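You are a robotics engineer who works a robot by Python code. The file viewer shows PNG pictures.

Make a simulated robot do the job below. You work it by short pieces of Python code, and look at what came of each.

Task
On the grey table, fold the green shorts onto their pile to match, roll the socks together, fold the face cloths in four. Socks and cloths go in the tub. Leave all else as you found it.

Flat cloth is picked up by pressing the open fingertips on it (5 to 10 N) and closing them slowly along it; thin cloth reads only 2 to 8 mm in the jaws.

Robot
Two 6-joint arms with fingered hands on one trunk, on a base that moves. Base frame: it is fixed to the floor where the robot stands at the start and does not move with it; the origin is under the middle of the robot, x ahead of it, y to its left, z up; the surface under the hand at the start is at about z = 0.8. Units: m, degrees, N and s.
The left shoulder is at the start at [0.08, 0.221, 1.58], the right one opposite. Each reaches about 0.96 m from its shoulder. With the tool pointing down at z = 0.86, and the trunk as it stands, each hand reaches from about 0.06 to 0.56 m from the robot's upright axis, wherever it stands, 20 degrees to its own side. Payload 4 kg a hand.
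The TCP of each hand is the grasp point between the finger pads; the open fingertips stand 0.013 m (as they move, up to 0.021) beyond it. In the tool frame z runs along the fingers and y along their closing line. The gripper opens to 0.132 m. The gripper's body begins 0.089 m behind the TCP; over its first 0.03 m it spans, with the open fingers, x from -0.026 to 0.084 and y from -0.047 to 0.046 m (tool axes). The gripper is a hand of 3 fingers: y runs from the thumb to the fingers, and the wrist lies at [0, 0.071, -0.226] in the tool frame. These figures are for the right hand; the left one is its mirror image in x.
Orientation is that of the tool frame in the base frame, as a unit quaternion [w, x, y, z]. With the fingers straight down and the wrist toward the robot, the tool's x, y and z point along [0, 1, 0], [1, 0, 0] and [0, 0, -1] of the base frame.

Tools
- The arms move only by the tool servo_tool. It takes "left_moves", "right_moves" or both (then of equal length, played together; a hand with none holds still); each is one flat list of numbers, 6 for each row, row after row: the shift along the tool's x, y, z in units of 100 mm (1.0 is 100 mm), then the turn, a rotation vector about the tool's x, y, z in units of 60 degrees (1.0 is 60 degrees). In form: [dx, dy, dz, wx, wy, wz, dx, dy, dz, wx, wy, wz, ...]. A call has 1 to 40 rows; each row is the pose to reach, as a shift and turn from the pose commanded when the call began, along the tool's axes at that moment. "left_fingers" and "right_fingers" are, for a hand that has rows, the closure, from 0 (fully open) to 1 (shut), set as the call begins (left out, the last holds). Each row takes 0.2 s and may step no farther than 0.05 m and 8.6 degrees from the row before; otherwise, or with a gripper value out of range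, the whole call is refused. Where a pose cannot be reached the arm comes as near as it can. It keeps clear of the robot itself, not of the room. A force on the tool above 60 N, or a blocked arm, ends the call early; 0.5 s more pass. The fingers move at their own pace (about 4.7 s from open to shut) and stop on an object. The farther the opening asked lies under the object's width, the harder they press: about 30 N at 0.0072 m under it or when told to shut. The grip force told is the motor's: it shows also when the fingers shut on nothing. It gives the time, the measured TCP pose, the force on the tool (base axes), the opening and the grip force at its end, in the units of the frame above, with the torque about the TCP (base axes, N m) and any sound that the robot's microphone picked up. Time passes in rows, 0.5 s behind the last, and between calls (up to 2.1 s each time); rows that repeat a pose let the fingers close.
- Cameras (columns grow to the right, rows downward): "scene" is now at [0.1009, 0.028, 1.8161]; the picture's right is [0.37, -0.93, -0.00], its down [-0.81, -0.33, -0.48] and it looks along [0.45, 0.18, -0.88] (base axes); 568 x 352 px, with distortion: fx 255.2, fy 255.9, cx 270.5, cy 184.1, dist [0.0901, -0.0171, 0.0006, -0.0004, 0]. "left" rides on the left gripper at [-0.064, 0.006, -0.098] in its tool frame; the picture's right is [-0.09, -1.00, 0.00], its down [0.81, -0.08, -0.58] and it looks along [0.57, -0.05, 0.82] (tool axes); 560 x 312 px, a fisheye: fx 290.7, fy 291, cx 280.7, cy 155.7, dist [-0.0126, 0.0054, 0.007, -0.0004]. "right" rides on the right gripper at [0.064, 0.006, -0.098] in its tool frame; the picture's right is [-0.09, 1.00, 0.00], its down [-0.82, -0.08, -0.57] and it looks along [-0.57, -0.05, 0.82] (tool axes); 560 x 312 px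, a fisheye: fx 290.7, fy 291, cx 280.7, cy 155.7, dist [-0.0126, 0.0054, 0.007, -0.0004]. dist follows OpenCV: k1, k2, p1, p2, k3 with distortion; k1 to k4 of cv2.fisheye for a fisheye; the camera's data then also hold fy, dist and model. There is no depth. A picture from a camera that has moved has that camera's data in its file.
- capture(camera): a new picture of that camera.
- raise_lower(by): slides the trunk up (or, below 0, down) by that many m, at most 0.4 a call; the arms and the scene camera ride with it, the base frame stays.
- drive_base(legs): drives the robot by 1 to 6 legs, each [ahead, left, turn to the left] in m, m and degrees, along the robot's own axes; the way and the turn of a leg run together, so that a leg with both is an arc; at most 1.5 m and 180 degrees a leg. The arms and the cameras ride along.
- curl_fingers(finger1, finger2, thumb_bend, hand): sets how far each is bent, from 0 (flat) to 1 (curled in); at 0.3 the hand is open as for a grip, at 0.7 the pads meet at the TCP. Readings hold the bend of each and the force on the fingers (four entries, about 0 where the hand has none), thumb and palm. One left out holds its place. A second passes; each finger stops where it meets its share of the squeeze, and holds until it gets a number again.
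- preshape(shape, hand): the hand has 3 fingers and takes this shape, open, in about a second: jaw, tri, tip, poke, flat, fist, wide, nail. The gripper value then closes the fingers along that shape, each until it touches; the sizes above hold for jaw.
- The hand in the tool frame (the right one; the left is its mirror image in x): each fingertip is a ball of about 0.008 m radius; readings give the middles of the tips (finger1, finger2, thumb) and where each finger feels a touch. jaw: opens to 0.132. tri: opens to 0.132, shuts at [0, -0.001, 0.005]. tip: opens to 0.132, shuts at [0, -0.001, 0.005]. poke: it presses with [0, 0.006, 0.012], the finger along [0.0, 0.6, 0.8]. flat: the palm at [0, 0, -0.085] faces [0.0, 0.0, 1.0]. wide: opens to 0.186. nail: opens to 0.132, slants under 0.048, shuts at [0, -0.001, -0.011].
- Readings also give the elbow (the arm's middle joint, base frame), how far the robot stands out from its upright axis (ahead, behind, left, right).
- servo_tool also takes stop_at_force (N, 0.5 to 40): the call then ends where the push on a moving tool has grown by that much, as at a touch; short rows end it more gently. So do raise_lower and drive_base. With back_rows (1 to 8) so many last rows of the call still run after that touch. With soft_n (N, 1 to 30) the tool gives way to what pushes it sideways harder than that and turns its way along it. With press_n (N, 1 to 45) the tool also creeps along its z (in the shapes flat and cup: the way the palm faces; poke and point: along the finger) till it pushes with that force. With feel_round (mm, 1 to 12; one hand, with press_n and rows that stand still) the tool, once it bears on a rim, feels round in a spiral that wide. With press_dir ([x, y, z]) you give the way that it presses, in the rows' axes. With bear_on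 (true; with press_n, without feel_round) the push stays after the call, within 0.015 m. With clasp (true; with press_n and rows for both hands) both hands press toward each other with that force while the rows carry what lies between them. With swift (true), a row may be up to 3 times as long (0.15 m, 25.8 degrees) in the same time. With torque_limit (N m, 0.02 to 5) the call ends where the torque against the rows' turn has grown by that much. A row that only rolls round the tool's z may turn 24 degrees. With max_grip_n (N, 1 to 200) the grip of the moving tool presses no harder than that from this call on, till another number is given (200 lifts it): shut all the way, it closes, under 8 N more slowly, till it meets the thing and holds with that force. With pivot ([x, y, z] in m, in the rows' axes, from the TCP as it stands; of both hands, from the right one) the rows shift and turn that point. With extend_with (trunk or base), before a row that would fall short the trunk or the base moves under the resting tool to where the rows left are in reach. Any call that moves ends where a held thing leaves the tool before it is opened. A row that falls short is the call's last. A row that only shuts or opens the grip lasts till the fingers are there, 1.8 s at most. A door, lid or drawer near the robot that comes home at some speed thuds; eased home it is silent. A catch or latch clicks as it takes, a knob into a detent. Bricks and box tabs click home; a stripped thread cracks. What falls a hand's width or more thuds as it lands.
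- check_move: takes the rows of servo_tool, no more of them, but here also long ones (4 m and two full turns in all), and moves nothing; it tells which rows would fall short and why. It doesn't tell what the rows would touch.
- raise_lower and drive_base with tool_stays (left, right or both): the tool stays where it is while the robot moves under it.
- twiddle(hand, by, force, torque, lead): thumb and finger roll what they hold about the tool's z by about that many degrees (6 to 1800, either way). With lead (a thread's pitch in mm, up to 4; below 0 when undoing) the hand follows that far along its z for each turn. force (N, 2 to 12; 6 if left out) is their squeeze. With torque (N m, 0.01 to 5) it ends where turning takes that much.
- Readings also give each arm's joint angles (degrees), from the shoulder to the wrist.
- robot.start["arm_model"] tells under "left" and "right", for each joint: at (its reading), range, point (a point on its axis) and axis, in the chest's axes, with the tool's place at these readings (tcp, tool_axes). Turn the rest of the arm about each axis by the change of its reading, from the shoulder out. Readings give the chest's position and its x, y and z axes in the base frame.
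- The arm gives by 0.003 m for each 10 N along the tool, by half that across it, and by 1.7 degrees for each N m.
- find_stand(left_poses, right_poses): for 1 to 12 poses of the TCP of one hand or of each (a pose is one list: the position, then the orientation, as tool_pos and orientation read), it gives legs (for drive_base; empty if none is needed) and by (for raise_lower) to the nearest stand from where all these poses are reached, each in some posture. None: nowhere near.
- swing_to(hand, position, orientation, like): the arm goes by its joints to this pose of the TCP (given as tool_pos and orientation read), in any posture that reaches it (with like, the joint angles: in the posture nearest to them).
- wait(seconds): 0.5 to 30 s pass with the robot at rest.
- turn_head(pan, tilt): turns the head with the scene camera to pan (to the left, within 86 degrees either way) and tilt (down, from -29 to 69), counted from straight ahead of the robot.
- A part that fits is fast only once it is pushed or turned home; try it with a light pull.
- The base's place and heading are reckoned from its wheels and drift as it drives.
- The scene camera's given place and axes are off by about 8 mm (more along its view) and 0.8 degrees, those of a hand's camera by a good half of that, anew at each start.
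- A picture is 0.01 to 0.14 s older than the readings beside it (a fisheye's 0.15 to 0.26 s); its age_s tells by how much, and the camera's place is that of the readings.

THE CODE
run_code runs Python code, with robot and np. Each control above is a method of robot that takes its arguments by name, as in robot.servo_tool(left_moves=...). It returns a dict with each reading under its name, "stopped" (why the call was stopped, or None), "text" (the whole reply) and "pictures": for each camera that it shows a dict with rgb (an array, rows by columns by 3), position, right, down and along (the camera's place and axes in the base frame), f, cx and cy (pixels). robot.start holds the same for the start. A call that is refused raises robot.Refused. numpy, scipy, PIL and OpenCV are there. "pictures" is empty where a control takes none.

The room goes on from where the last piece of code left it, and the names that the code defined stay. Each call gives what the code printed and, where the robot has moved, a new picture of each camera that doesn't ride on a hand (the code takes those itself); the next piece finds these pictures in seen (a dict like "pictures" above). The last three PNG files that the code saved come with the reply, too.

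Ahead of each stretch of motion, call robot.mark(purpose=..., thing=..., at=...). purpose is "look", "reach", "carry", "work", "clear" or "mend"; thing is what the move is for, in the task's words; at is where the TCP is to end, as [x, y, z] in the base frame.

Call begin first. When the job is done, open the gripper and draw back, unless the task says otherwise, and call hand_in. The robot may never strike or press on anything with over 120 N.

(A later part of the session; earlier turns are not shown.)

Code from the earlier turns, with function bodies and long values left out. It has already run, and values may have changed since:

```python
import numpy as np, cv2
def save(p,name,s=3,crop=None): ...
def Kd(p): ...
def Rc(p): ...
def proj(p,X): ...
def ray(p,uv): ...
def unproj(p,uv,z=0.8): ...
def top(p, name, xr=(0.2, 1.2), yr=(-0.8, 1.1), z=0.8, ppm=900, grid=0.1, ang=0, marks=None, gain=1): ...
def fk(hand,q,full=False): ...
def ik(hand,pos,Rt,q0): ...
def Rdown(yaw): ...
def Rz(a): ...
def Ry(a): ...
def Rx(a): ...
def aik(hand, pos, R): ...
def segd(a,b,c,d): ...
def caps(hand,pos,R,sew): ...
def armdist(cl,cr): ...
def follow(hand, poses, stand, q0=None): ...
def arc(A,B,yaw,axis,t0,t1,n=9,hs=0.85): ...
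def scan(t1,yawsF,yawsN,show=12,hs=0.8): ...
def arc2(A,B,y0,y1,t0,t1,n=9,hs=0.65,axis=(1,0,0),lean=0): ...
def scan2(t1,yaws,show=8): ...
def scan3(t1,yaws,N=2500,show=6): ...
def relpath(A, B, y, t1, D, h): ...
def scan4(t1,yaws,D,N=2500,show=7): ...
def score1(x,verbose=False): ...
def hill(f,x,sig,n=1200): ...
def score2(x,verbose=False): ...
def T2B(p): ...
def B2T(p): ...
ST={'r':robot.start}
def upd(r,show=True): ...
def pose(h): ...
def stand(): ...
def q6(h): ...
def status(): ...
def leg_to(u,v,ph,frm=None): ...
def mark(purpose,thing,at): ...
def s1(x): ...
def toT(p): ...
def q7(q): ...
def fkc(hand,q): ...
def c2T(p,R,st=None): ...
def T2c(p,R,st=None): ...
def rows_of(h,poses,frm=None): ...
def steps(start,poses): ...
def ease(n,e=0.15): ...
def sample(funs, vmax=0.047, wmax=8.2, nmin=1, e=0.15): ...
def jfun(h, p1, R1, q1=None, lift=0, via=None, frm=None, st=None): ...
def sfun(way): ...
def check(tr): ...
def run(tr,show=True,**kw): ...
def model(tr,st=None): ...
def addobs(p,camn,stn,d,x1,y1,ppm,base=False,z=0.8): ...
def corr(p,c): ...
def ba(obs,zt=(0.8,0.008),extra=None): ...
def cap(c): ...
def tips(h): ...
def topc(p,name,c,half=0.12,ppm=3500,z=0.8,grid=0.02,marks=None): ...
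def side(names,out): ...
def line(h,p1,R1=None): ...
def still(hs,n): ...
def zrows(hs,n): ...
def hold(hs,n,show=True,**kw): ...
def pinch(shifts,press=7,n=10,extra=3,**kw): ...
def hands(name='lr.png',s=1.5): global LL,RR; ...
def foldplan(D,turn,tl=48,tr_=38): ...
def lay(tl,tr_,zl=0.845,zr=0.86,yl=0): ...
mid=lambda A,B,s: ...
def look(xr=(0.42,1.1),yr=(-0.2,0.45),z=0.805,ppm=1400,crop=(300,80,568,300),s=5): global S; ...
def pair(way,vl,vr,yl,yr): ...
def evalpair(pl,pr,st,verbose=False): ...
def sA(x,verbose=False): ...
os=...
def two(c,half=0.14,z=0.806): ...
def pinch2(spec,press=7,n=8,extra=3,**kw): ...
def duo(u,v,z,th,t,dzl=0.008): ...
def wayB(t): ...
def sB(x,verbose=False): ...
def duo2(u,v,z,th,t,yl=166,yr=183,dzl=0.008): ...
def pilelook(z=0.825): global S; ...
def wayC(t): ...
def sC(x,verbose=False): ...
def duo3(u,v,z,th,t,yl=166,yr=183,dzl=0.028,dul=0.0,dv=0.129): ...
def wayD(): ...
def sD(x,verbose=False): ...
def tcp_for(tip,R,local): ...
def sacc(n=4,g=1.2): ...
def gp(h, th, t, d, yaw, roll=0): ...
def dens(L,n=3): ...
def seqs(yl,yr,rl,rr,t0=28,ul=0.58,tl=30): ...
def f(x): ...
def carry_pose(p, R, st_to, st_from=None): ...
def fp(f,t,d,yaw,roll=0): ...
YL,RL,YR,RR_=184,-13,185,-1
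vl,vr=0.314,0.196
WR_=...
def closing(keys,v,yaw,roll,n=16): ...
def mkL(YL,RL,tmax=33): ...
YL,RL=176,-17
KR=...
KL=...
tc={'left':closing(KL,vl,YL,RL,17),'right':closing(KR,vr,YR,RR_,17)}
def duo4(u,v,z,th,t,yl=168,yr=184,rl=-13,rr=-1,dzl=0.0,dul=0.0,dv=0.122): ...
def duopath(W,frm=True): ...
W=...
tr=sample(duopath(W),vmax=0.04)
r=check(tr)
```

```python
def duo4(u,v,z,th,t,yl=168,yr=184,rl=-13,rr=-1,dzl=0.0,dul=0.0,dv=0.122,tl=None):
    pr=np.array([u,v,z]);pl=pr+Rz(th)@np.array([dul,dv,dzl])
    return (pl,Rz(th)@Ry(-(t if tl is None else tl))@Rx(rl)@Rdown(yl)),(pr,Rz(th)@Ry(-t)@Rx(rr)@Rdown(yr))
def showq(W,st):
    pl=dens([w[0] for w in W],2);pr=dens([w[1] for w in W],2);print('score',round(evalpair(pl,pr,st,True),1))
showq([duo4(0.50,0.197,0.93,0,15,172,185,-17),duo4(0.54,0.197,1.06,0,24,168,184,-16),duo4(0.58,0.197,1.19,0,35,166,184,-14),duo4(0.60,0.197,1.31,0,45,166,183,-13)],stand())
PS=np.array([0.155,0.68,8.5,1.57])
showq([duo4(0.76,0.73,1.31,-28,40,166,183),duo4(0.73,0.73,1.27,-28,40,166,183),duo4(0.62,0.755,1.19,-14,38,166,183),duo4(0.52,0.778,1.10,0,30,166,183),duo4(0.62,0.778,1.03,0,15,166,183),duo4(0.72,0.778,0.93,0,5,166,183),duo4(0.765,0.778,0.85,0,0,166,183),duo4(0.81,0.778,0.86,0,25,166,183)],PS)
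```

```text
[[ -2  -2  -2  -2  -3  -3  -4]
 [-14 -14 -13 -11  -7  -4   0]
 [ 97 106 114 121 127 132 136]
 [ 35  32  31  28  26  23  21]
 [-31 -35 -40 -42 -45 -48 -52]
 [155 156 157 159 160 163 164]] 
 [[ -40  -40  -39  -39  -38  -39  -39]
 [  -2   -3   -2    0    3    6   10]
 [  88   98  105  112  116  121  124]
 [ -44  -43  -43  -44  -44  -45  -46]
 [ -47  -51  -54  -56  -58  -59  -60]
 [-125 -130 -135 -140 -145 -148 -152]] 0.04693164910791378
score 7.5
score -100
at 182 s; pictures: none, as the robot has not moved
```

```python
LAY=[(0.76,0.73,1.31,-28),(0.73,0.73,1.27,-28),(0.62,0.755,1.19,-14),(0.51,0.778,1.10,0),(0.62,0.778,1.03,0),(0.72,0.778,0.93,0),(0.765,0.778,0.85,0),(0.81,0.778,0.86,0)]
def layW(x):
    T=[x[4],x[4],x[5],x[6],x[7],x[8],x[9],25]
    return [duo4(*LAY[i],T[i],x[10],x[11],x[12],x[13]) for i in range(8)]
def f(x):
    if not(x[0]<0.3 and 1.35<x[3]<1.68 and 158<x[10]<180 and 176<x[11]<192 and -16<x[12]<0 and -6<x[13]<10 and max(x[4:10])<52 and min(x[4:10])>-10): return -200
    W=layW(x);s=evalpair(dens([w[0] for w in W],2),dens([w[1] for w in W],2),x[:4])
    return min(s,8)-0.04*x[9]-0.02*x[8]-0.05*abs(x[10]-172)-5*abs(x[3]-1.57)
best=[]
for x0 in([0.18,0.70,8.5,1.55,40,38,30,20,15,10,166,183,-10,-1],[0.2,0.72,0,1.57,40,38,30,20,15,10,166,183,-10,-1],[0.16,0.7,0,1.5,45,45,45,30,15,10,166,183,-10,-1]):
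    x,b=hill(f,x0,[0.02,0.02,3,0.02,4,4,4,4,4,4,2,2,2,2],1200);print(np.round(x,3).tolist(),round(b,1));best.append((b,x))
xb=max(best,key=lambda a:a[0])[1];showq(layW(xb),xb[:4])
```

```text
[0.233, 0.681, 15.029, 1.571, 45.273, 36.272, 50.246, 31.918, -6.075, -9.881, 171.678, 189.389, -12.745, -2.052] 8.5
[0.229, 0.644, 19.373, 1.569, 46.687, 50.028, 33.265, 13.683, -9.835, -9.979, 172.006, 182.511, -10.588, 7.64] 8.6
[0.218, 0.663, 16.367, 1.572, 45.022, 24.542, 50.027, 28.132, -5.414, -9.98, 171.964, 186.109, -10.342, 1.911] 8.5
[[ -6  -5  -5  -1   4   9  17   3  -4  -8 -10 -10 -11 -10  -9]
 [ 18  15  11  -4 -19 -31 -41 -28 -15  -1  14  20  30  20  17]
 [111 112 113 123 128 133 135 128 116  99  73  58  33  47  45]
 [ 64  66  67  69  76  71  67  45  32  25  21  23  29  46  95]
 [-65 -65 -64 -58 -53 -52 -53 -50 -55 -59 -60 -51 -38 -29 -22]
 [137 134 132 126 114 115 112 136 151 159 162 158 150 132  81]] 
 [[ -42  -44  -46  -55  -66  -73  -80  -63  -47  -33  -23  -21  -19  -23  -27]
 [  11    8    6   -2   -8  -11  -13  -14  -10   -3    7   11   17   11   10]
 [ 121  121  120  121  119  120  119  118  113  101   83   71   56   61   56]
 [ -83  -84  -85  -88  -91  -83  -75  -61  -46  -30  -16  -16  -17  -42  -81]
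 [ -86  -87  -89  -89  -91  -94  -95  -83  -72  -66  -62  -54  -45  -36  -34]
 [-130 -126 -123 -116 -108 -104  -99 -103 -112 -123 -133 -132 -131 -111  -76]] 0.0545788097973574
score 10.3
at 182 s; pictures: none, as the robot has not moved
```

```python
W=[duo4(0.50,0.197,0.93,0,15,172,185,-17,dul=-0.018,dv=0.119),duo4(0.54,0.197,1.06,0,24,168,184,-16,dul=-0.01,dv=0.121),duo4(0.58,0.197,1.19,0,35,166,184,-14),duo4(0.60,0.197,1.31,0,45,166,183,-13)]
tr=sample(duopath(W),vmax=0.04);model(tr);r=check(tr)
print({k:v for k,v in ST['r'].items() if 'stand' in k})
if 'every row' in r['text']:
    mark('carry','green shorts',tr['right'][-1][0])
    run(tr)
    hands(s=1.6);S=sacc();save(S,'s.png',6,(200,90,400,270))
```

```text
left 14 margin 7.5 (array([ -4., -17.,  81.,  21., -52., 137.]), array([ -2.,   0., 136.,  54., -16., 164.])) zmin 0.841
right 14 margin 20.0 (array([ -41.,   -3.,   68.,  -59.,  -60., -152.]), array([ -38.,   10.,  124.,  -43.,  -37., -105.])) zmin 0.841
armdist 0.047
check: every row is in reach
left fingertips at the last pose, as now bent (base frame): [[0.523, 0.444, 1.302], [0.522, 0.42, 1.302], [0.533, 0.431, 1.315]]
right fingertips at the last pose, as now bent (base frame): [[0.549, 0.298, 1.298], [0.542, 0.321, 1.297], [0.557, 0.313, 1.311]]
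{'stands out': [0.51, 0.29, 0.3, 0.32]}
t 185.1 stopped None stand [0.0229 0.1791 1.     1.5697]
left p [0.5993, 0.318, 1.3104] z [ 0.69 -0.23 -0.69] yaw 160.3 F [0.1, -6.3, 0.2] w 0.0 g 30.0 ff [0.1, 0.0, 0.1, 0.1, 0.1, 0.0] q [ -4  -1 137  20 -52 165]
right p [0.6016, 0.1966, 1.3097] z [ 0.71 -0.01 -0.71] yaw -175.9 F [-0.8, 3.6, -3.3] w 0.0 g 29.3 ff [0.0, 0.0, 0.0, 0.0, 0.0, 0.1] q [ -39   10  126  -45  -61 -152]
14 rows; ["left joints allow a turn about the tool's z of: [100.0, 0.0]", "right joints allow a turn about the tool's z of: [90.0, -10.0]"]
at 188 s; pictures: scene, lr.png, s.png
```

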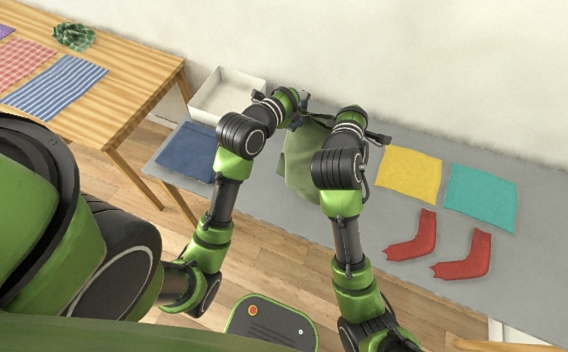

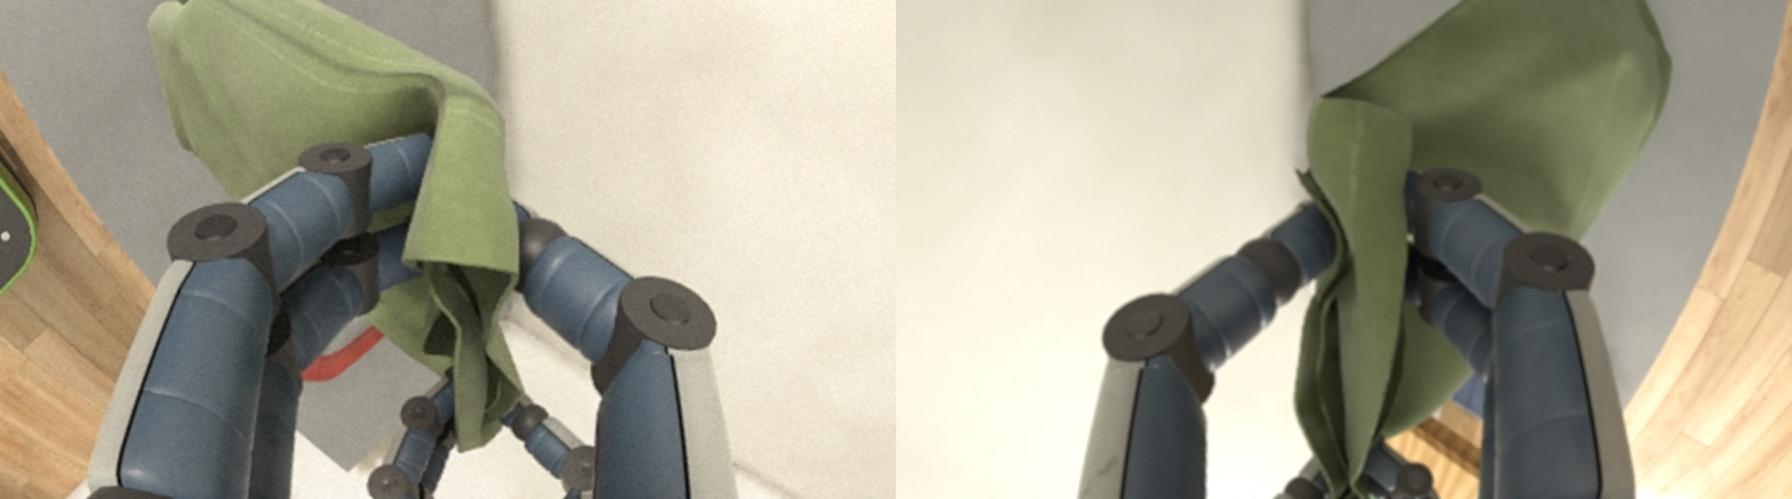

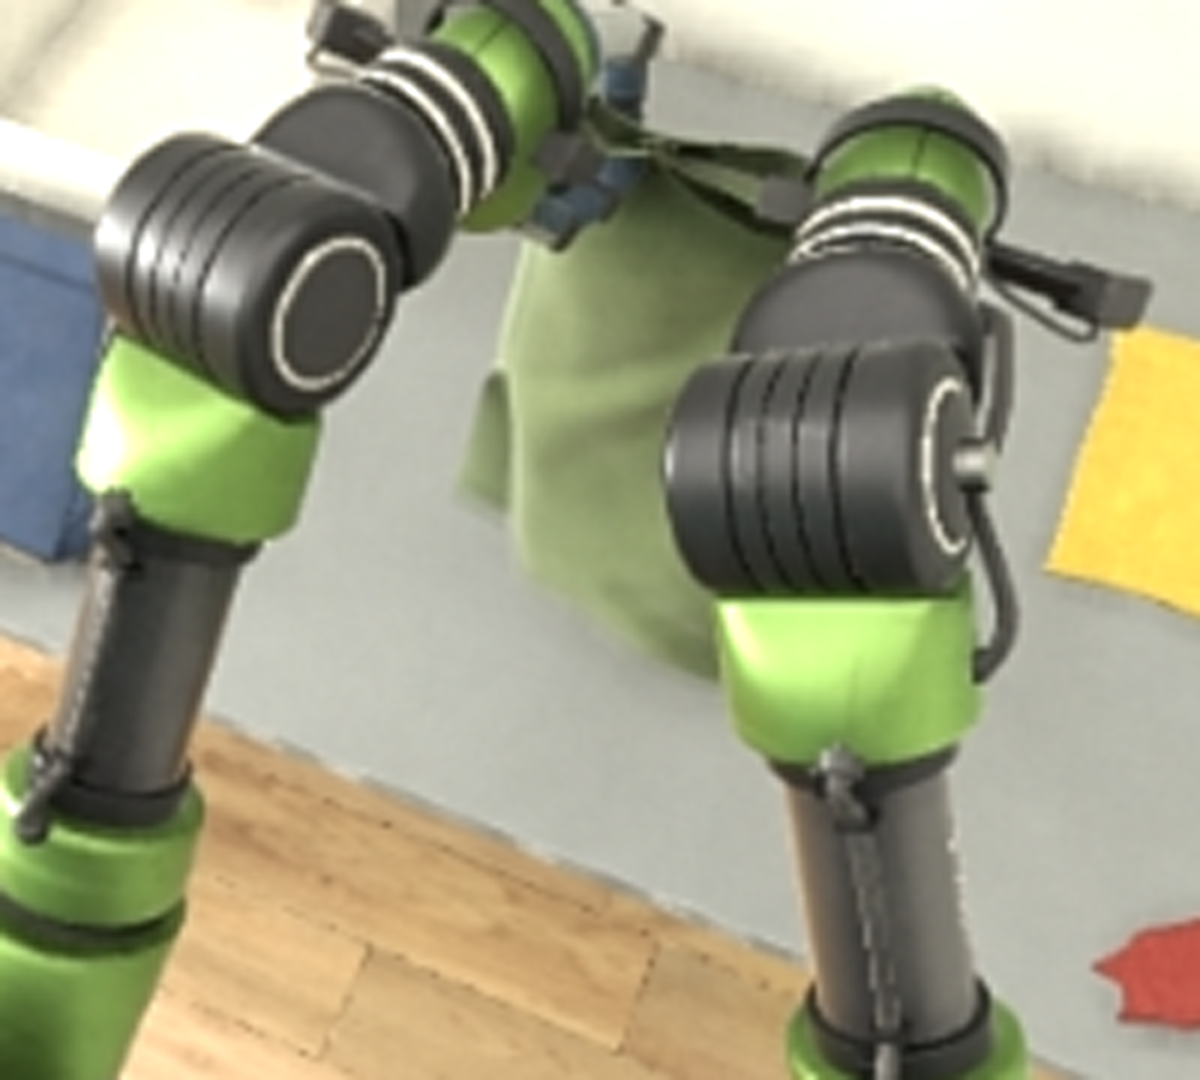

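```python
def ray(p,uv):
    a=np.array(unproj(p,uv,1.0)).ravel();b=np.array(unproj(p,uv,0.8)).ravel();return a,(b-a)/np.linalg.norm(b-a)
def tri(rs):
    A=np.zeros((3,3));b=np.zeros(3)
    for o,d in rs: M=np.eye(3)-np.outer(d,d);A+=M;b+=M@o
    x=np.linalg.solve(A,b);return x,[round(float(np.linalg.norm(np.cross(x-o,d))),4) for o,d in rs]
for uv in[(460,490),(530,575),(620,635),(710,680)]:
    print('scene',uv,[np.round(np.array(unproj(S,(200+uv[0]/6,90+uv[1]/6),z)).ravel(),3).tolist() for z in(0.84,0.88)])
for uv in[(150,15),(185,148),(235,198),(370,325)]:
    print('left',uv,[np.round(np.array(unproj(LL,(uv[0]/1.6,uv[1]/1.6),z)).ravel(),3).tolist() for z in(0.84,0.88)])
for uv in[(1670,65),(1645,0),(1640,150),(1595,230),(1460,345)]:
    print('right',uv,[np.round(np.array(unproj(RR,((uv[0]-896)/1.6,uv[1]/1.6),z)).ravel(),3).tolist() for z in(0.84,0.88)])
top(LL,'a.png',xr=(0.4,0.9),yr=(-0.05,0.5),ppm=1400,grid=0.05,z=0.86);top(RR,'b.png',xr=(0.4,0.9),yr=(-0.05,0.5),ppm=1400,grid=0.05,z=0.86);side(['a.png','b.png'],'ab.png');os.remove('a.png');os.remove('b.png')
top(S,'t.png',xr=(0.4,0.9),yr=(-0.05,0.5),ppm=1400,grid=0.05,z=0.86)
```

```text
Traceback (most recent call last):
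  File "code85", line 3, in ray
    a=np.array(unproj(p,uv,1.0)).ravel();b=np.array(unproj(p,uv,0.8)).ravel();return a,(b-a)/np.linalg.norm(b-a)
               ~~~~~~^^^^^^^^^^
  File "code2", line 28, in unproj
    v=ray(p,uv); t=(z-p['position'][2])/v[:,2]
  File "code85", line 3, in ray
    a=np.array(unproj(p,uv,1.0)).ravel();b=np.array(unproj(p,uv,0.8)).ravel();return a,(b-a)/np.linalg.norm(b-a)
               ~~~~~~^^^^^^^^^^
  File "code2", line 28, in unproj
    v=ray(p,uv); t=(z-p['position'][2])/v[:,2]
RecursionError: maximum recursion depth exceeded
at 188 s; pictures: none, as the robot has not moved
```

```python
def ray(p,uv):
    K,d=Kd(p); uv=np.asarray(uv,float).reshape(-1,1,2)
    if p['model']=='fisheye': n=cv2.fisheye.undistortPoints(uv,K,d[:4])
    else: n=cv2.undistortPointsIter(uv,K,d,None,None,(3,100,1e-9))
    n=n.reshape(-1,2); v=np.c_[n,np.ones(len(n))]@Rc(p)
    return v/np.linalg.norm(v,axis=1,keepdims=True)
def tri3(obs):
    A=np.zeros((3,3));b=np.zeros(3);rs=[(np.array(p['position']),ray(p,uv)[0]) for p,uv in obs]
    for o,d in rs: M=np.eye(3)-np.outer(d,d);A+=M;b+=M@o
    x=np.linalg.solve(A,b);return x.round(4),[round(float(np.linalg.norm(np.cross(x-o,d))),4) for o,d in rs]
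for uv in[(460,490),(530,575),(620,635),(710,680)]:
    print('scene',uv,[np.round(unproj(S,(200+uv[0]/6,90+uv[1]/6),z)[0],3).tolist() for z in(0.84,0.88)])
for uv in[(150,15),(185,148),(235,198),(370,325)]:
    print('left',uv,[np.round(unproj(LL,(uv[0]/1.6,uv[1]/1.6),z)[0],3).tolist() for z in(0.84,0.88)])
for uv in[(1670,65),(1645,0),(1640,150),(1595,230),(1460,345)]:
    print('right',uv,[np.round(unproj(RR,((uv[0]-896)/1.6,uv[1]/1.6),z)[0],3).tolist() for z in(0.84,0.88)])
top(LL,'a.png',xr=(0.4,0.9),yr=(-0.05,0.5),ppm=1400,grid=0.05,z=0.86);top(RR,'b.png',xr=(0.4,0.9),yr=(-0.05,0.5),ppm=1400,grid=0.05,z=0.86);side(['a.png','b.png'],'ab.png');os.remove('a.png');os.remove('b.png')
top(S,'t.png',xr=(0.4,0.9),yr=(-0.05,0.5),ppm=1400,grid=0.05,z=0.86)
print(LL['position'],RR['position'])
```

```text
scene (460, 490) [[0.687, 0.401, 0.84], [0.663, 0.393, 0.88]]
scene (530, 575) [[0.64, 0.328, 0.84], [0.618, 0.324, 0.88]]
scene (620, 635) [[0.619, 0.254, 0.84], [0.599, 0.252, 0.88]]
scene (710, 680) [[0.61, 0.186, 0.84], [0.59, 0.187, 0.88]]
left (150, 15) [[0.64, 0.328, 0.84], [0.634, 0.333, 0.88]]
left (185, 148) [[0.607, 0.166, 0.84], [0.603, 0.183, 0.88]]
left (235, 198) [[0.631, 0.064, 0.84], [0.625, 0.089, 0.88]]
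left (370, 325) [[0.722, -0.357, 0.84], [0.709, -0.3, 0.88]]
right (1670, 65) [[0.585, 0.197, 0.84], [0.581, 0.192, 0.88]]
right (1645, 0) [[0.623, 0.134, 0.84], [0.616, 0.133, 0.88]]
right (1640, 150) [[0.6, 0.301, 0.84], [0.594, 0.289, 0.88]]
right (1595, 230) [[0.63, 0.422, 0.84], [0.622, 0.401, 0.88]]
right (1460, 345) [[0.8, 0.739, 0.84], [0.78, 0.694, 0.88]]
[0.5504 0.3971 1.375 ] [0.5283 0.1327 1.3777]
at 188 s; pictures: ab.png, t.png
```

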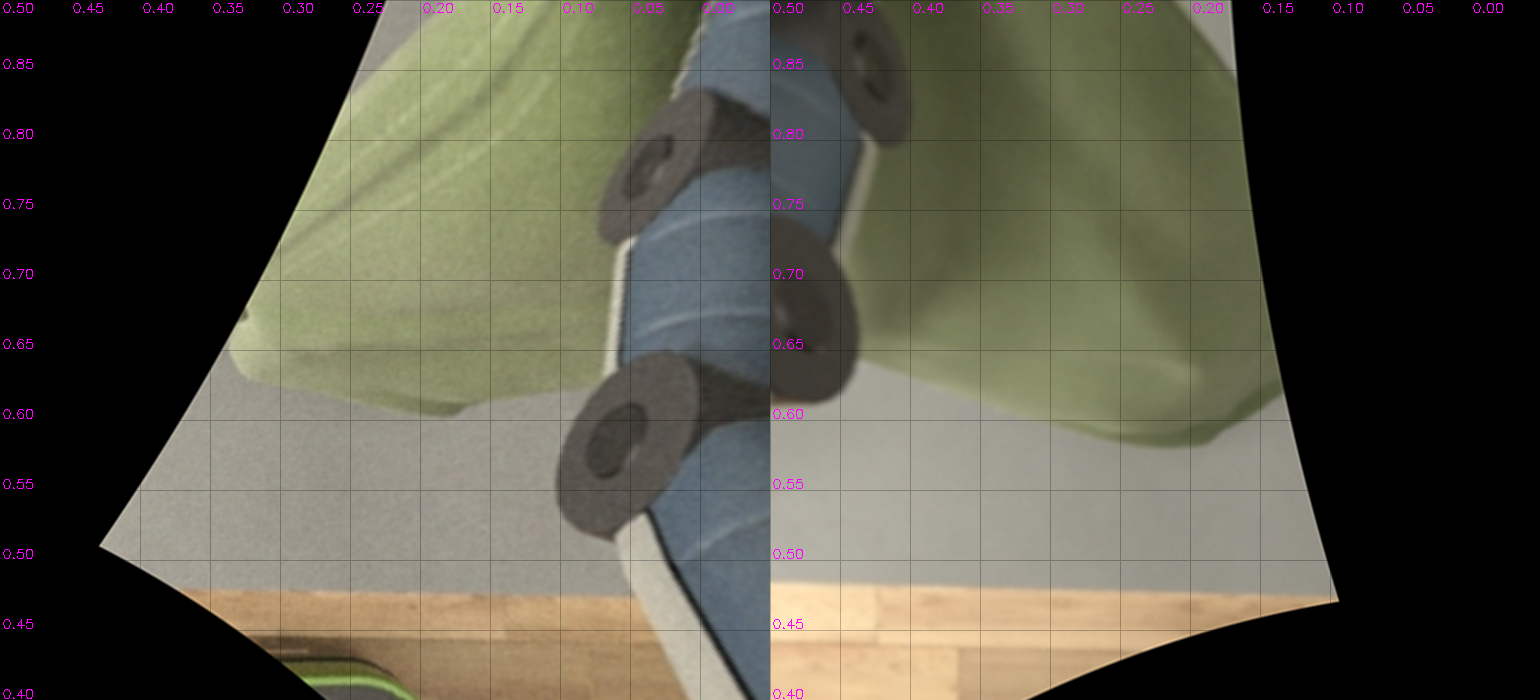

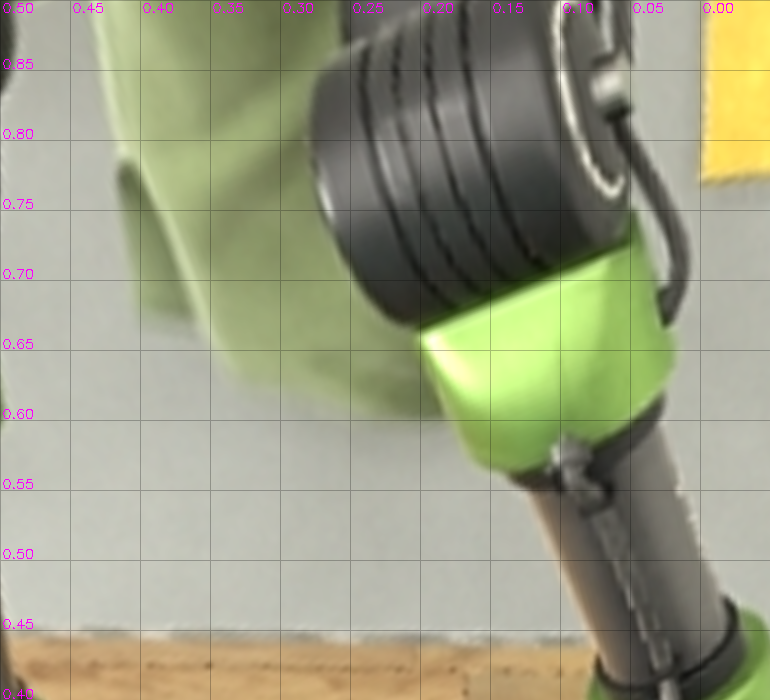

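```python
st=stand()
for z in(0.2,0.3):
    print(z,[np.round(Rz(-st[2])@(unproj(S,uv,z)[0]-[st[0],st[1],0]),3)[:2].tolist() for uv in[(228,330),(238,300),(250,294),(285,305),(312,318),(317,335)]])
def emu(W,stn,n=3):
    # check_move for waypoints as seen from another stand (same chest height assumed, dz folded in)
    s=stand();tr={}
    for k,h in enumerate(('left','right')):
        L=[]
        for w in W:
            p,R=carry_pose(w[k][0],w[k][1],stn);L.append((p+[0,0,s[3]-stn[3]],R))
        tr[h]=dens([pose(h)]+L,n)[1:]
    r=robot.check_move(**{h+'_moves':rows_of(h,P_) for h,P_ in tr.items()});print('emu:',r['text'].split('fingertips')[0][:600]);return r
LAY=[(0.715,0.745,1.31,-6),(0.70,0.745,1.275,-6),(0.60,0.76,1.215,-3),(0.50,0.778,1.12,0),(0.60,0.778,1.04,0),(0.71,0.778,0.94,0),(0.765,0.778,0.855,0),(0.81,0.778,0.86,0)]
def f(x):
    if not(x[0]<0.185 and x[2]<13 and 1.5<x[3]<1.6 and 158<x[10]<180 and 176<x[11]<192 and -16<x[12]<0 and -6<x[13]<10 and max(x[4:10])<52 and min(x[4:10])>-10): return -200
    W=layW(x);s=evalpair(dens([w[0] for w in W],2),dens([w[1] for w in W],2),x[:4])
    return min(s,8)-0.04*x[9]-0.02*x[8]-0.05*abs(x[10]-168)-15*abs(x[3]-1.57)-0.05*abs(x[12]+13)-0.05*abs(x[13])-0.05*abs(x[11]-183)-0.02*abs(x[4]-45)-0.02*abs(x[5]-40)-0.02*abs(x[6]-25)-0.02*abs(x[7]-15)
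best=[]
for x0 in([0.18,0.68,10,1.57,45,40,25,15,10,10,166,183,-13,-1],[0.16,0.66,12,1.55,45,40,25,15,10,10,166,183,-13,-1]):
    x,b=hill(f,x0,[0.02,0.02,3,0.02,4,4,4,4,4,4,2,2,2,2],1500);print(np.round(x,3).tolist(),round(b,1));best.append((b,x))
xb=max(best,key=lambda a:a[0])[1];showq(layW(xb),xb[:4]);_=emu(layW(xb),xb[:4])
```

```text
0.2 [[0.023, 0.224], [0.169, 0.235], [0.221, 0.184], [0.241, -0.021], [0.236, -0.179], [0.172, -0.225]]
0.3 [[0.028, 0.212], [0.165, 0.222], [0.214, 0.174], [0.232, -0.018], [0.228, -0.166], [0.168, -0.209]]
[0.175, 0.669, 12.928, 1.57, 45.663, 46.037, 26.357, 14.57, 10.384, 5.575, 167.211, 181.272, -12.87, 0.066] 7.3
[0.178, 0.68, 12.571, 1.57, 44.742, 44.795, 27.092, 14.546, 10.975, 9.56, 163.509, 183.33, -13.764, -1.71] 6.9
[[ -4  -4  -3  -1   3   7  12   5   0  -2  -4  -4  -5  -5  -5]
 [  4   2  -1 -12 -23 -30 -35 -25 -14  -5   5  12  24  23  26]
 [130 130 130 134 137 139 138 129 116 101  82  65  42  39  30]
 [ 41  43  45  50  58  55  52  42  36  36  38  42  51  74 108]
 [-56 -54 -52 -48 -45 -50 -56 -55 -56 -50 -44 -39 -31 -26 -27]
 [152 149 146 139 128 130 130 141 148 147 143 138 126 101  65]] 
 [[ -42  -43  -44  -52  -60  -66  -70  -58  -47  -39  -33  -29  -26  -27  -28]
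 [   8    6    4   -2   -7   -8   -9   -7   -4    1    8   14   23   23   26]
 [ 126  126  125  126  125  124  122  116  108   95   79   65   44   41   32]
 [ -65  -67  -68  -74  -79  -73  -65  -55  -46  -43  -42  -42  -46  -66  -91]
 [ -73  -72  -72  -75  -79  -87  -92  -83  -75  -65  -55  -47  -38  -35  -36]
 [-140 -137 -134 -127 -120 -118 -114 -117 -121 -121 -121 -119 -112  -94  -69]] 0.04885078677216373
score 8.2
emu: every row is in reach
left
at 190 s; pictures: scene
```

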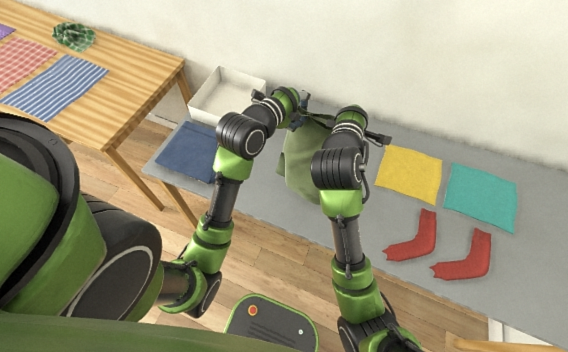

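```python
PS=np.array([0.175,0.669,12.9,1.57])
kw=dict(yl=167,yr=182,rl=-13,rr=0,dv=0.12)
w0=duo4(0.712,0.745,1.32,-6,46,**kw)
wl=carry_pose(*w0[0],PS);wr=carry_pose(*w0[1],PS);print(wl[0],wr[0])
tr=sample(duopath([(wl,wr)]),vmax=0.03,wmax=5);model(tr);r=check(tr)
if 'every row' in r['text']:
    mark('carry','green shorts',w0[1][0])
    run(tr)
    r=robot.drive_base(legs=[leg_to(*PS[:3])]);upd(r);print(r['stopped'])
    hands(s=1.6);S=sacc();save(S,'s.png',6,(200,90,400,270))
    top(S,'t.png',xr=(0.4,1.0),yr=(0.5,1.1),ppm=1400,grid=0.05,z=0.82)
```

```text
[0.6009 0.257  1.32  ] [0.564  0.1428 1.32  ]
left 4 margin 10.2 (array([ -4.,   1., 131.,  26., -57., 153.]), array([ -4.,   5., 135.,  41., -53., 162.])) zmin 1.313
right 4 margin 19.5 (array([ -43.,    9.,  125.,  -65.,  -73., -149.]), array([ -39.,   10.,  127.,  -50.,  -63., -143.])) zmin 1.312
armdist 0.045
check: every row is in reach
left fingertips at the last pose, as now bent (base frame): [[0.541, 0.384, 1.311], [0.532, 0.362, 1.312], [0.545, 0.368, 1.324]]
right fingertips at the last pose, as now bent (base frame): [[0.52, 0.239, 1.309], [0.521, 0.263, 1.308], [0.531, 0.251, 1.322]]
t 191.6 stopped None stand [0.0229 0.1791 1.     1.5698]
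left p [0.6003, 0.2578, 1.3196] z [ 0.6  -0.43 -0.68] yaw 142.9 F [-1.8, -5.3, 0.4] w 0.0 g 30.2 ff [0.1, 0.1, 0.0, 0.0, 0.0, 0.1] q [ -4   4 133  40 -57 153]
right p [0.5644, 0.142, 1.3197] z [ 0.68 -0.22 -0.7 ] yaw 165.1 F [0.4, 2.9, -3.5] w 0.0 g 29.6 ff [0.0, 0.0, 0.0, 0.1, 0.1, 0.0] q [ -43    8  129  -65  -73 -143]
4 rows; ["left joints allow a turn about the tool's z of: [90.0, -10.0]", "right joints allow a turn about the tool's z of: [70.0, -20.0]"]
t 195.1 stopped None stand [ 0.1702  0.6719 13.6     1.5698]
left p [0.7148, 0.8742, 1.3209] z [ 0.68 -0.28 -0.68] yaw 155.4 F [0.3, -4.9, 0.5] w 0.0 g 30.2 ff [0.0, 0.0, 0.0, 0.0, 0.0, 0.0] q [ -4   4 133  40 -58 153]
right p [0.7054, 0.7536, 1.3205] z [ 0.72 -0.07 -0.7 ] yaw 177.5 F [0.4, 3.3, -2.9] w 0.0 g 29.9 ff [0.1, 0.0, 0.0, 0.0, 0.0, 0.0] q [ -43    8  129  -65  -74 -143]
None
at 198 s; pictures: scene, lr.png, s.png, t.png
```

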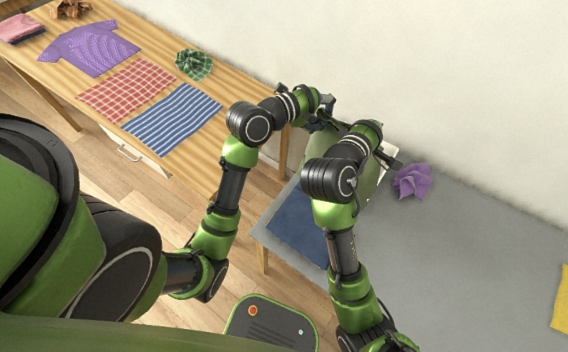

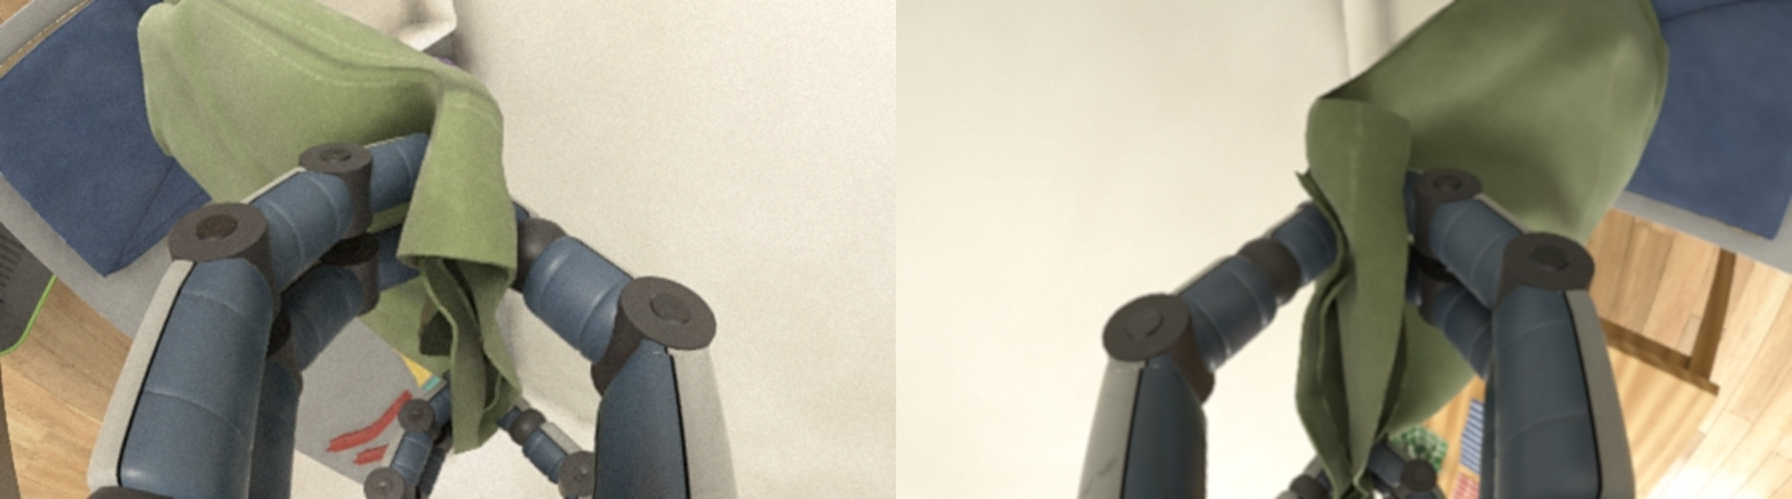

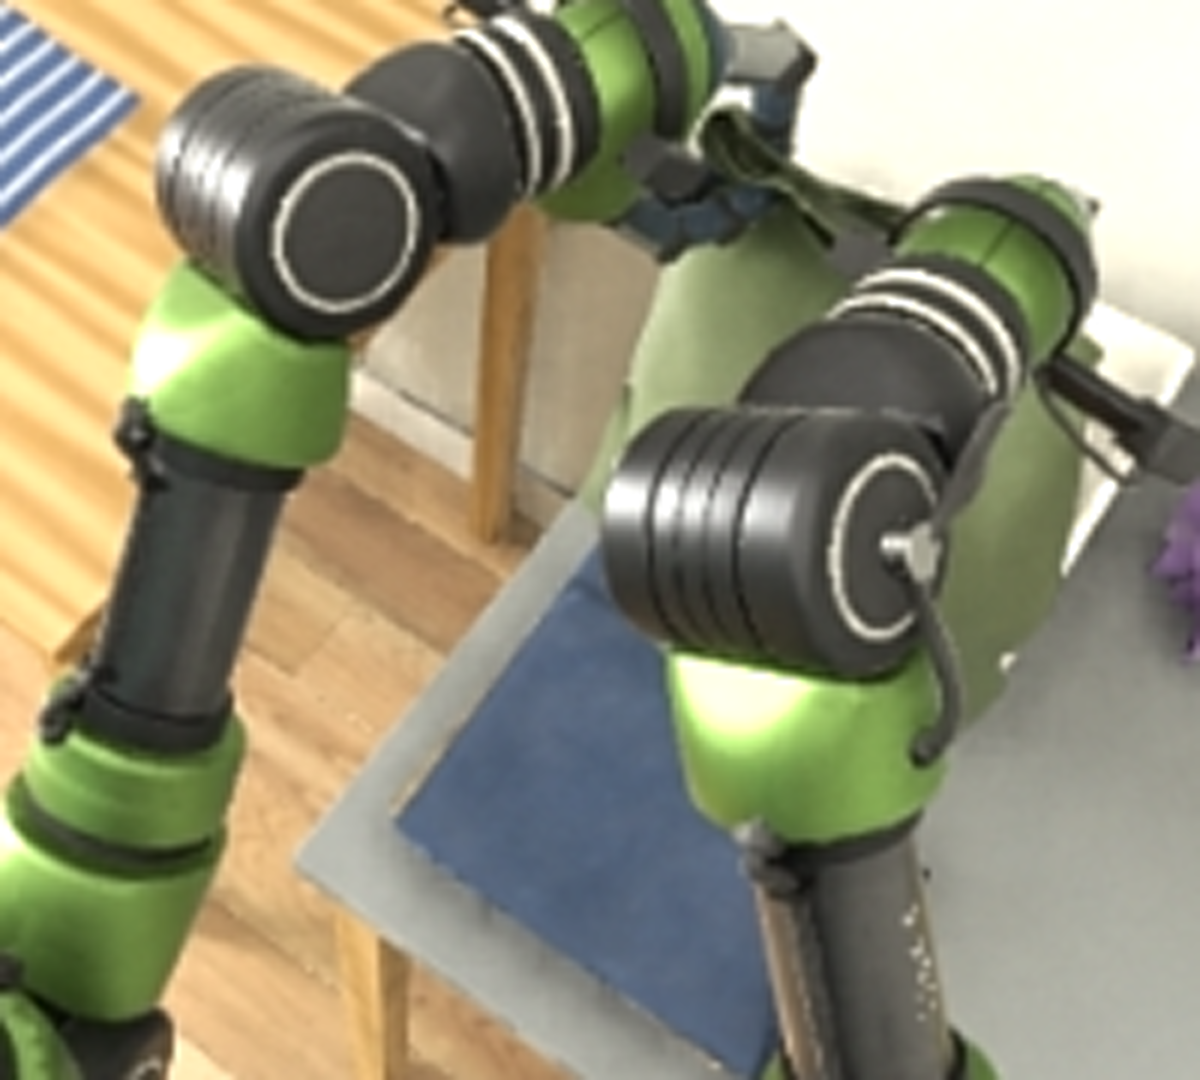

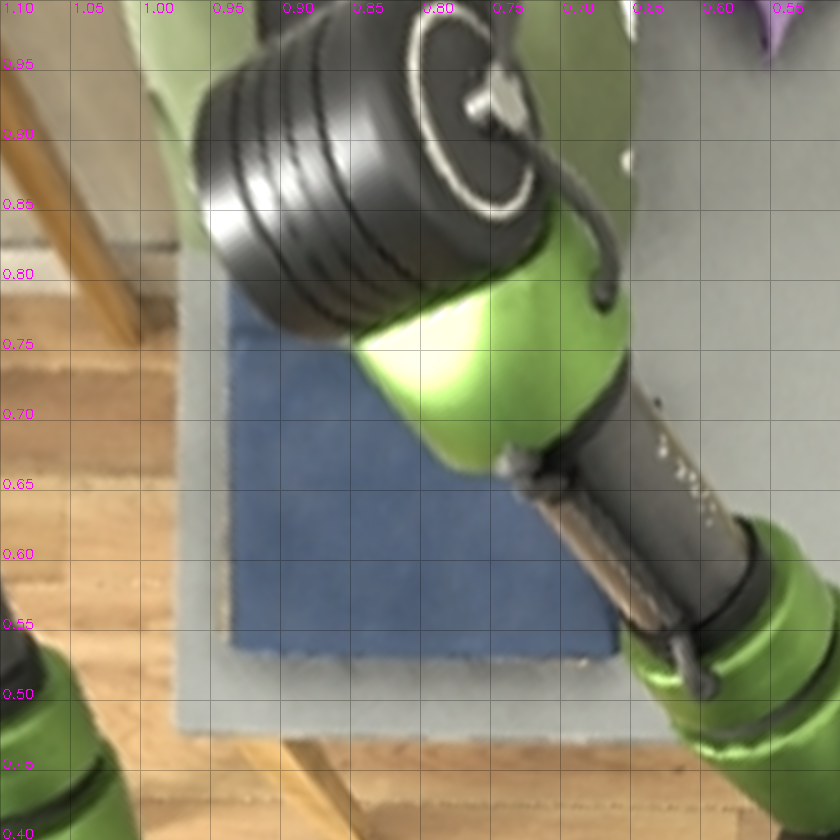

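```python
top(LL,'a.png',xr=(0.44,0.92),yr=(0.56,1.02),ppm=1800,grid=0.02,z=0.822);top(RR,'b.png',xr=(0.44,0.92),yr=(0.56,1.02),ppm=1800,grid=0.02,z=0.822);side(['a.png','b.png'],'ab.png');os.remove('a.png');os.remove('b.png')
print(LL['position'],RR['position'],S['position'])
for uv in[(590,490),(1005,690),(960,725)]:
    print('scene',uv,[np.round(unproj(S,(200+uv[0]/6,90+uv[1]/6),z)[0],3).tolist() for z in(0.85,0.88)])
```

```text
[0.6714 0.9609 1.3842] [0.6254 0.6975 1.3853] [0.2604 0.7311 1.8016]
scene (590, 490) [[0.818, 0.955, 0.85], [0.8, 0.948, 0.88]]
scene (1005, 690) [[0.844, 0.644, 0.85], [0.826, 0.647, 0.88]]
scene (960, 725) [[0.803, 0.658, 0.85], [0.786, 0.66, 0.88]]
at 198 s; pictures: ab.png
```

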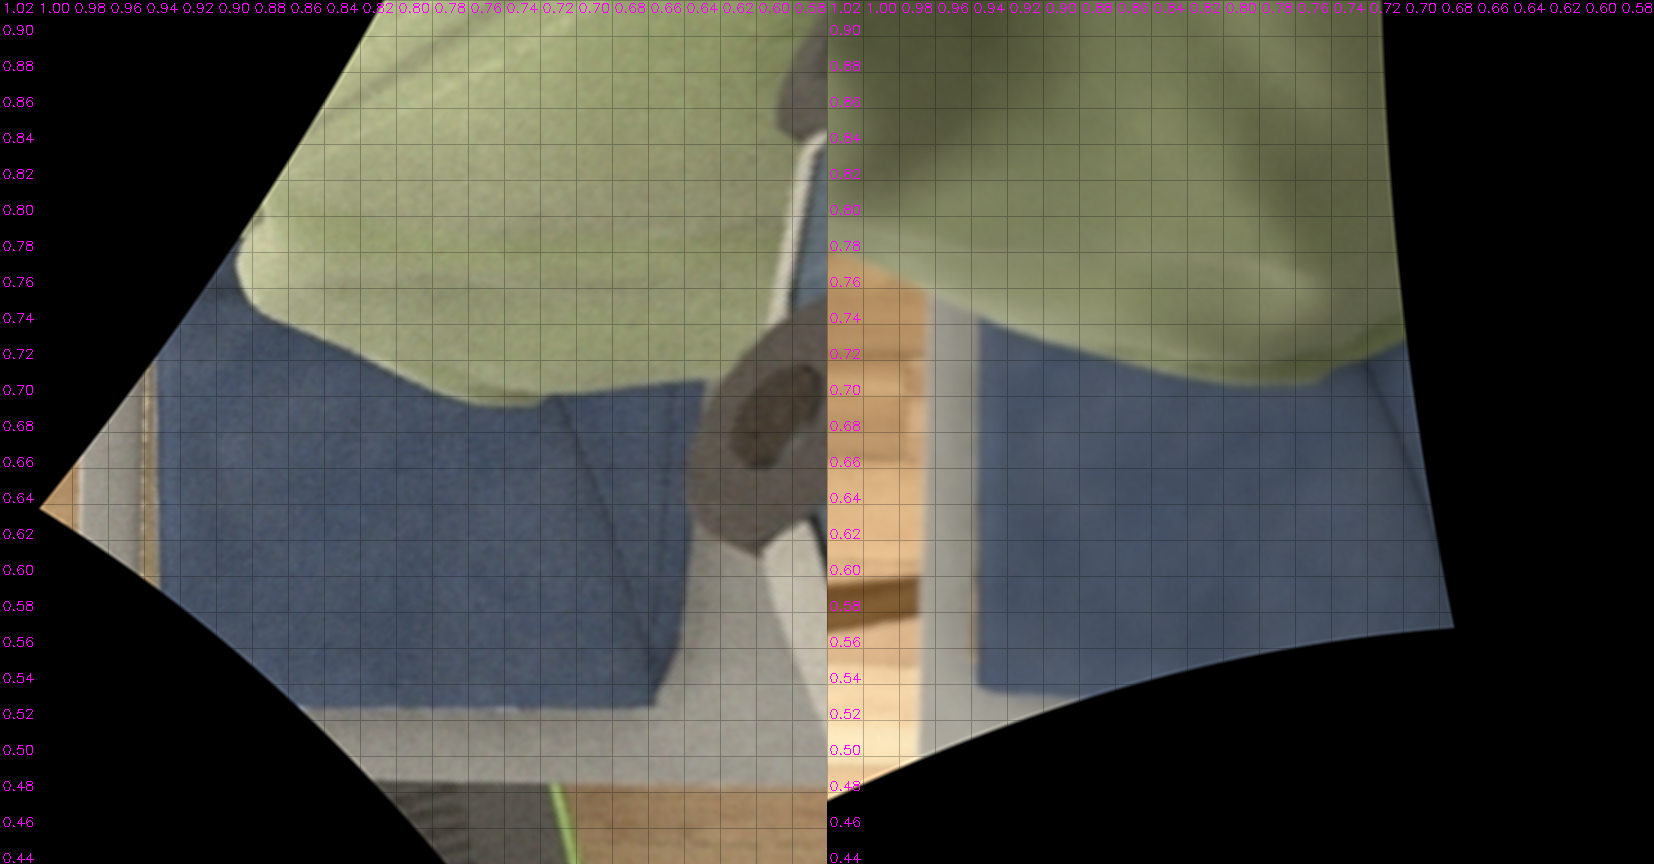

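```python
kw=dict(yl=167,yr=182,rl=-13,rr=0,dv=0.12)
W=[duo4(0.762,0.735,1.308,-9,46,**kw),duo4(0.735,0.737,1.286,-9,46,**kw),duo4(0.64,0.75,1.243,-7,46,**kw),duo4(0.548,0.767,1.18,-4,38,**kw),duo4(0.505,0.779,1.12,-1,27,**kw),duo4(0.505,0.782,1.08,0,22,**kw)]
t1=sample(duopath(W[:1]),vmax=0.022,wmax=5)
t2=sample(duopath(W,False),vmax=0.028,wmax=5)
tr={h:t1[h]+t2[h] for h in t1};model(tr);r=check(tr)
if 'every row' in r['text']:
    mark('work','green shorts',W[-1][1][0])
    run(tr);pilelook()
```

```text
left 19 margin 8.2 (array([ -7., -33., 119.,  41., -57., 129.]), array([  9.,  13., 139.,  57., -50., 152.])) zmin 1.08
right 19 margin 20.6 (array([ -69.,  -10.,  118.,  -77.,  -92., -142.]), array([ -35.,   11.,  126.,  -60.,  -69., -112.])) zmin 1.08
armdist 0.047
check: every row is in reach
left fingertips at the last pose, as now bent (base frame): [[0.312, 0.998, 1.07], [0.311, 0.974, 1.074], [0.325, 0.985, 1.08]]
right fingertips at the last pose, as now bent (base frame): [[0.334, 0.855, 1.071], [0.328, 0.878, 1.071], [0.345, 0.87, 1.078]]
t 202.3 stopped None stand [ 0.1701  0.6723 13.6     1.5698]
left p [0.5055, 0.9039, 1.0793] z [ 0.36 -0.23 -0.9 ] yaw 166.0 F [0.8, -3.1, 0.5] w 0.0 g 30.2 ff [0.1, 0.1, 0.1, 0.0, 0.0, 0.0] q [  7 -32 132  48 -54 134]
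right p [0.5047, 0.784, 1.0795] z [ 0.38 -0.   -0.93] yaw -177.8 F [0.6, 0.7, -0.6] w 0.0 g 29.9 ff [0.1, 0.0, 0.0, 0.1, 0.0, 0.0] q [ -66  -10  118  -60  -89 -112]
19 rows; ["left joints allow a turn about the tool's z of: [90.0, -20.0]", "right joints allow a turn about the tool's z of: [40.0, -50.0]"]
at 203 s; pictures: scene, lr.png, s.png, ab.png
```

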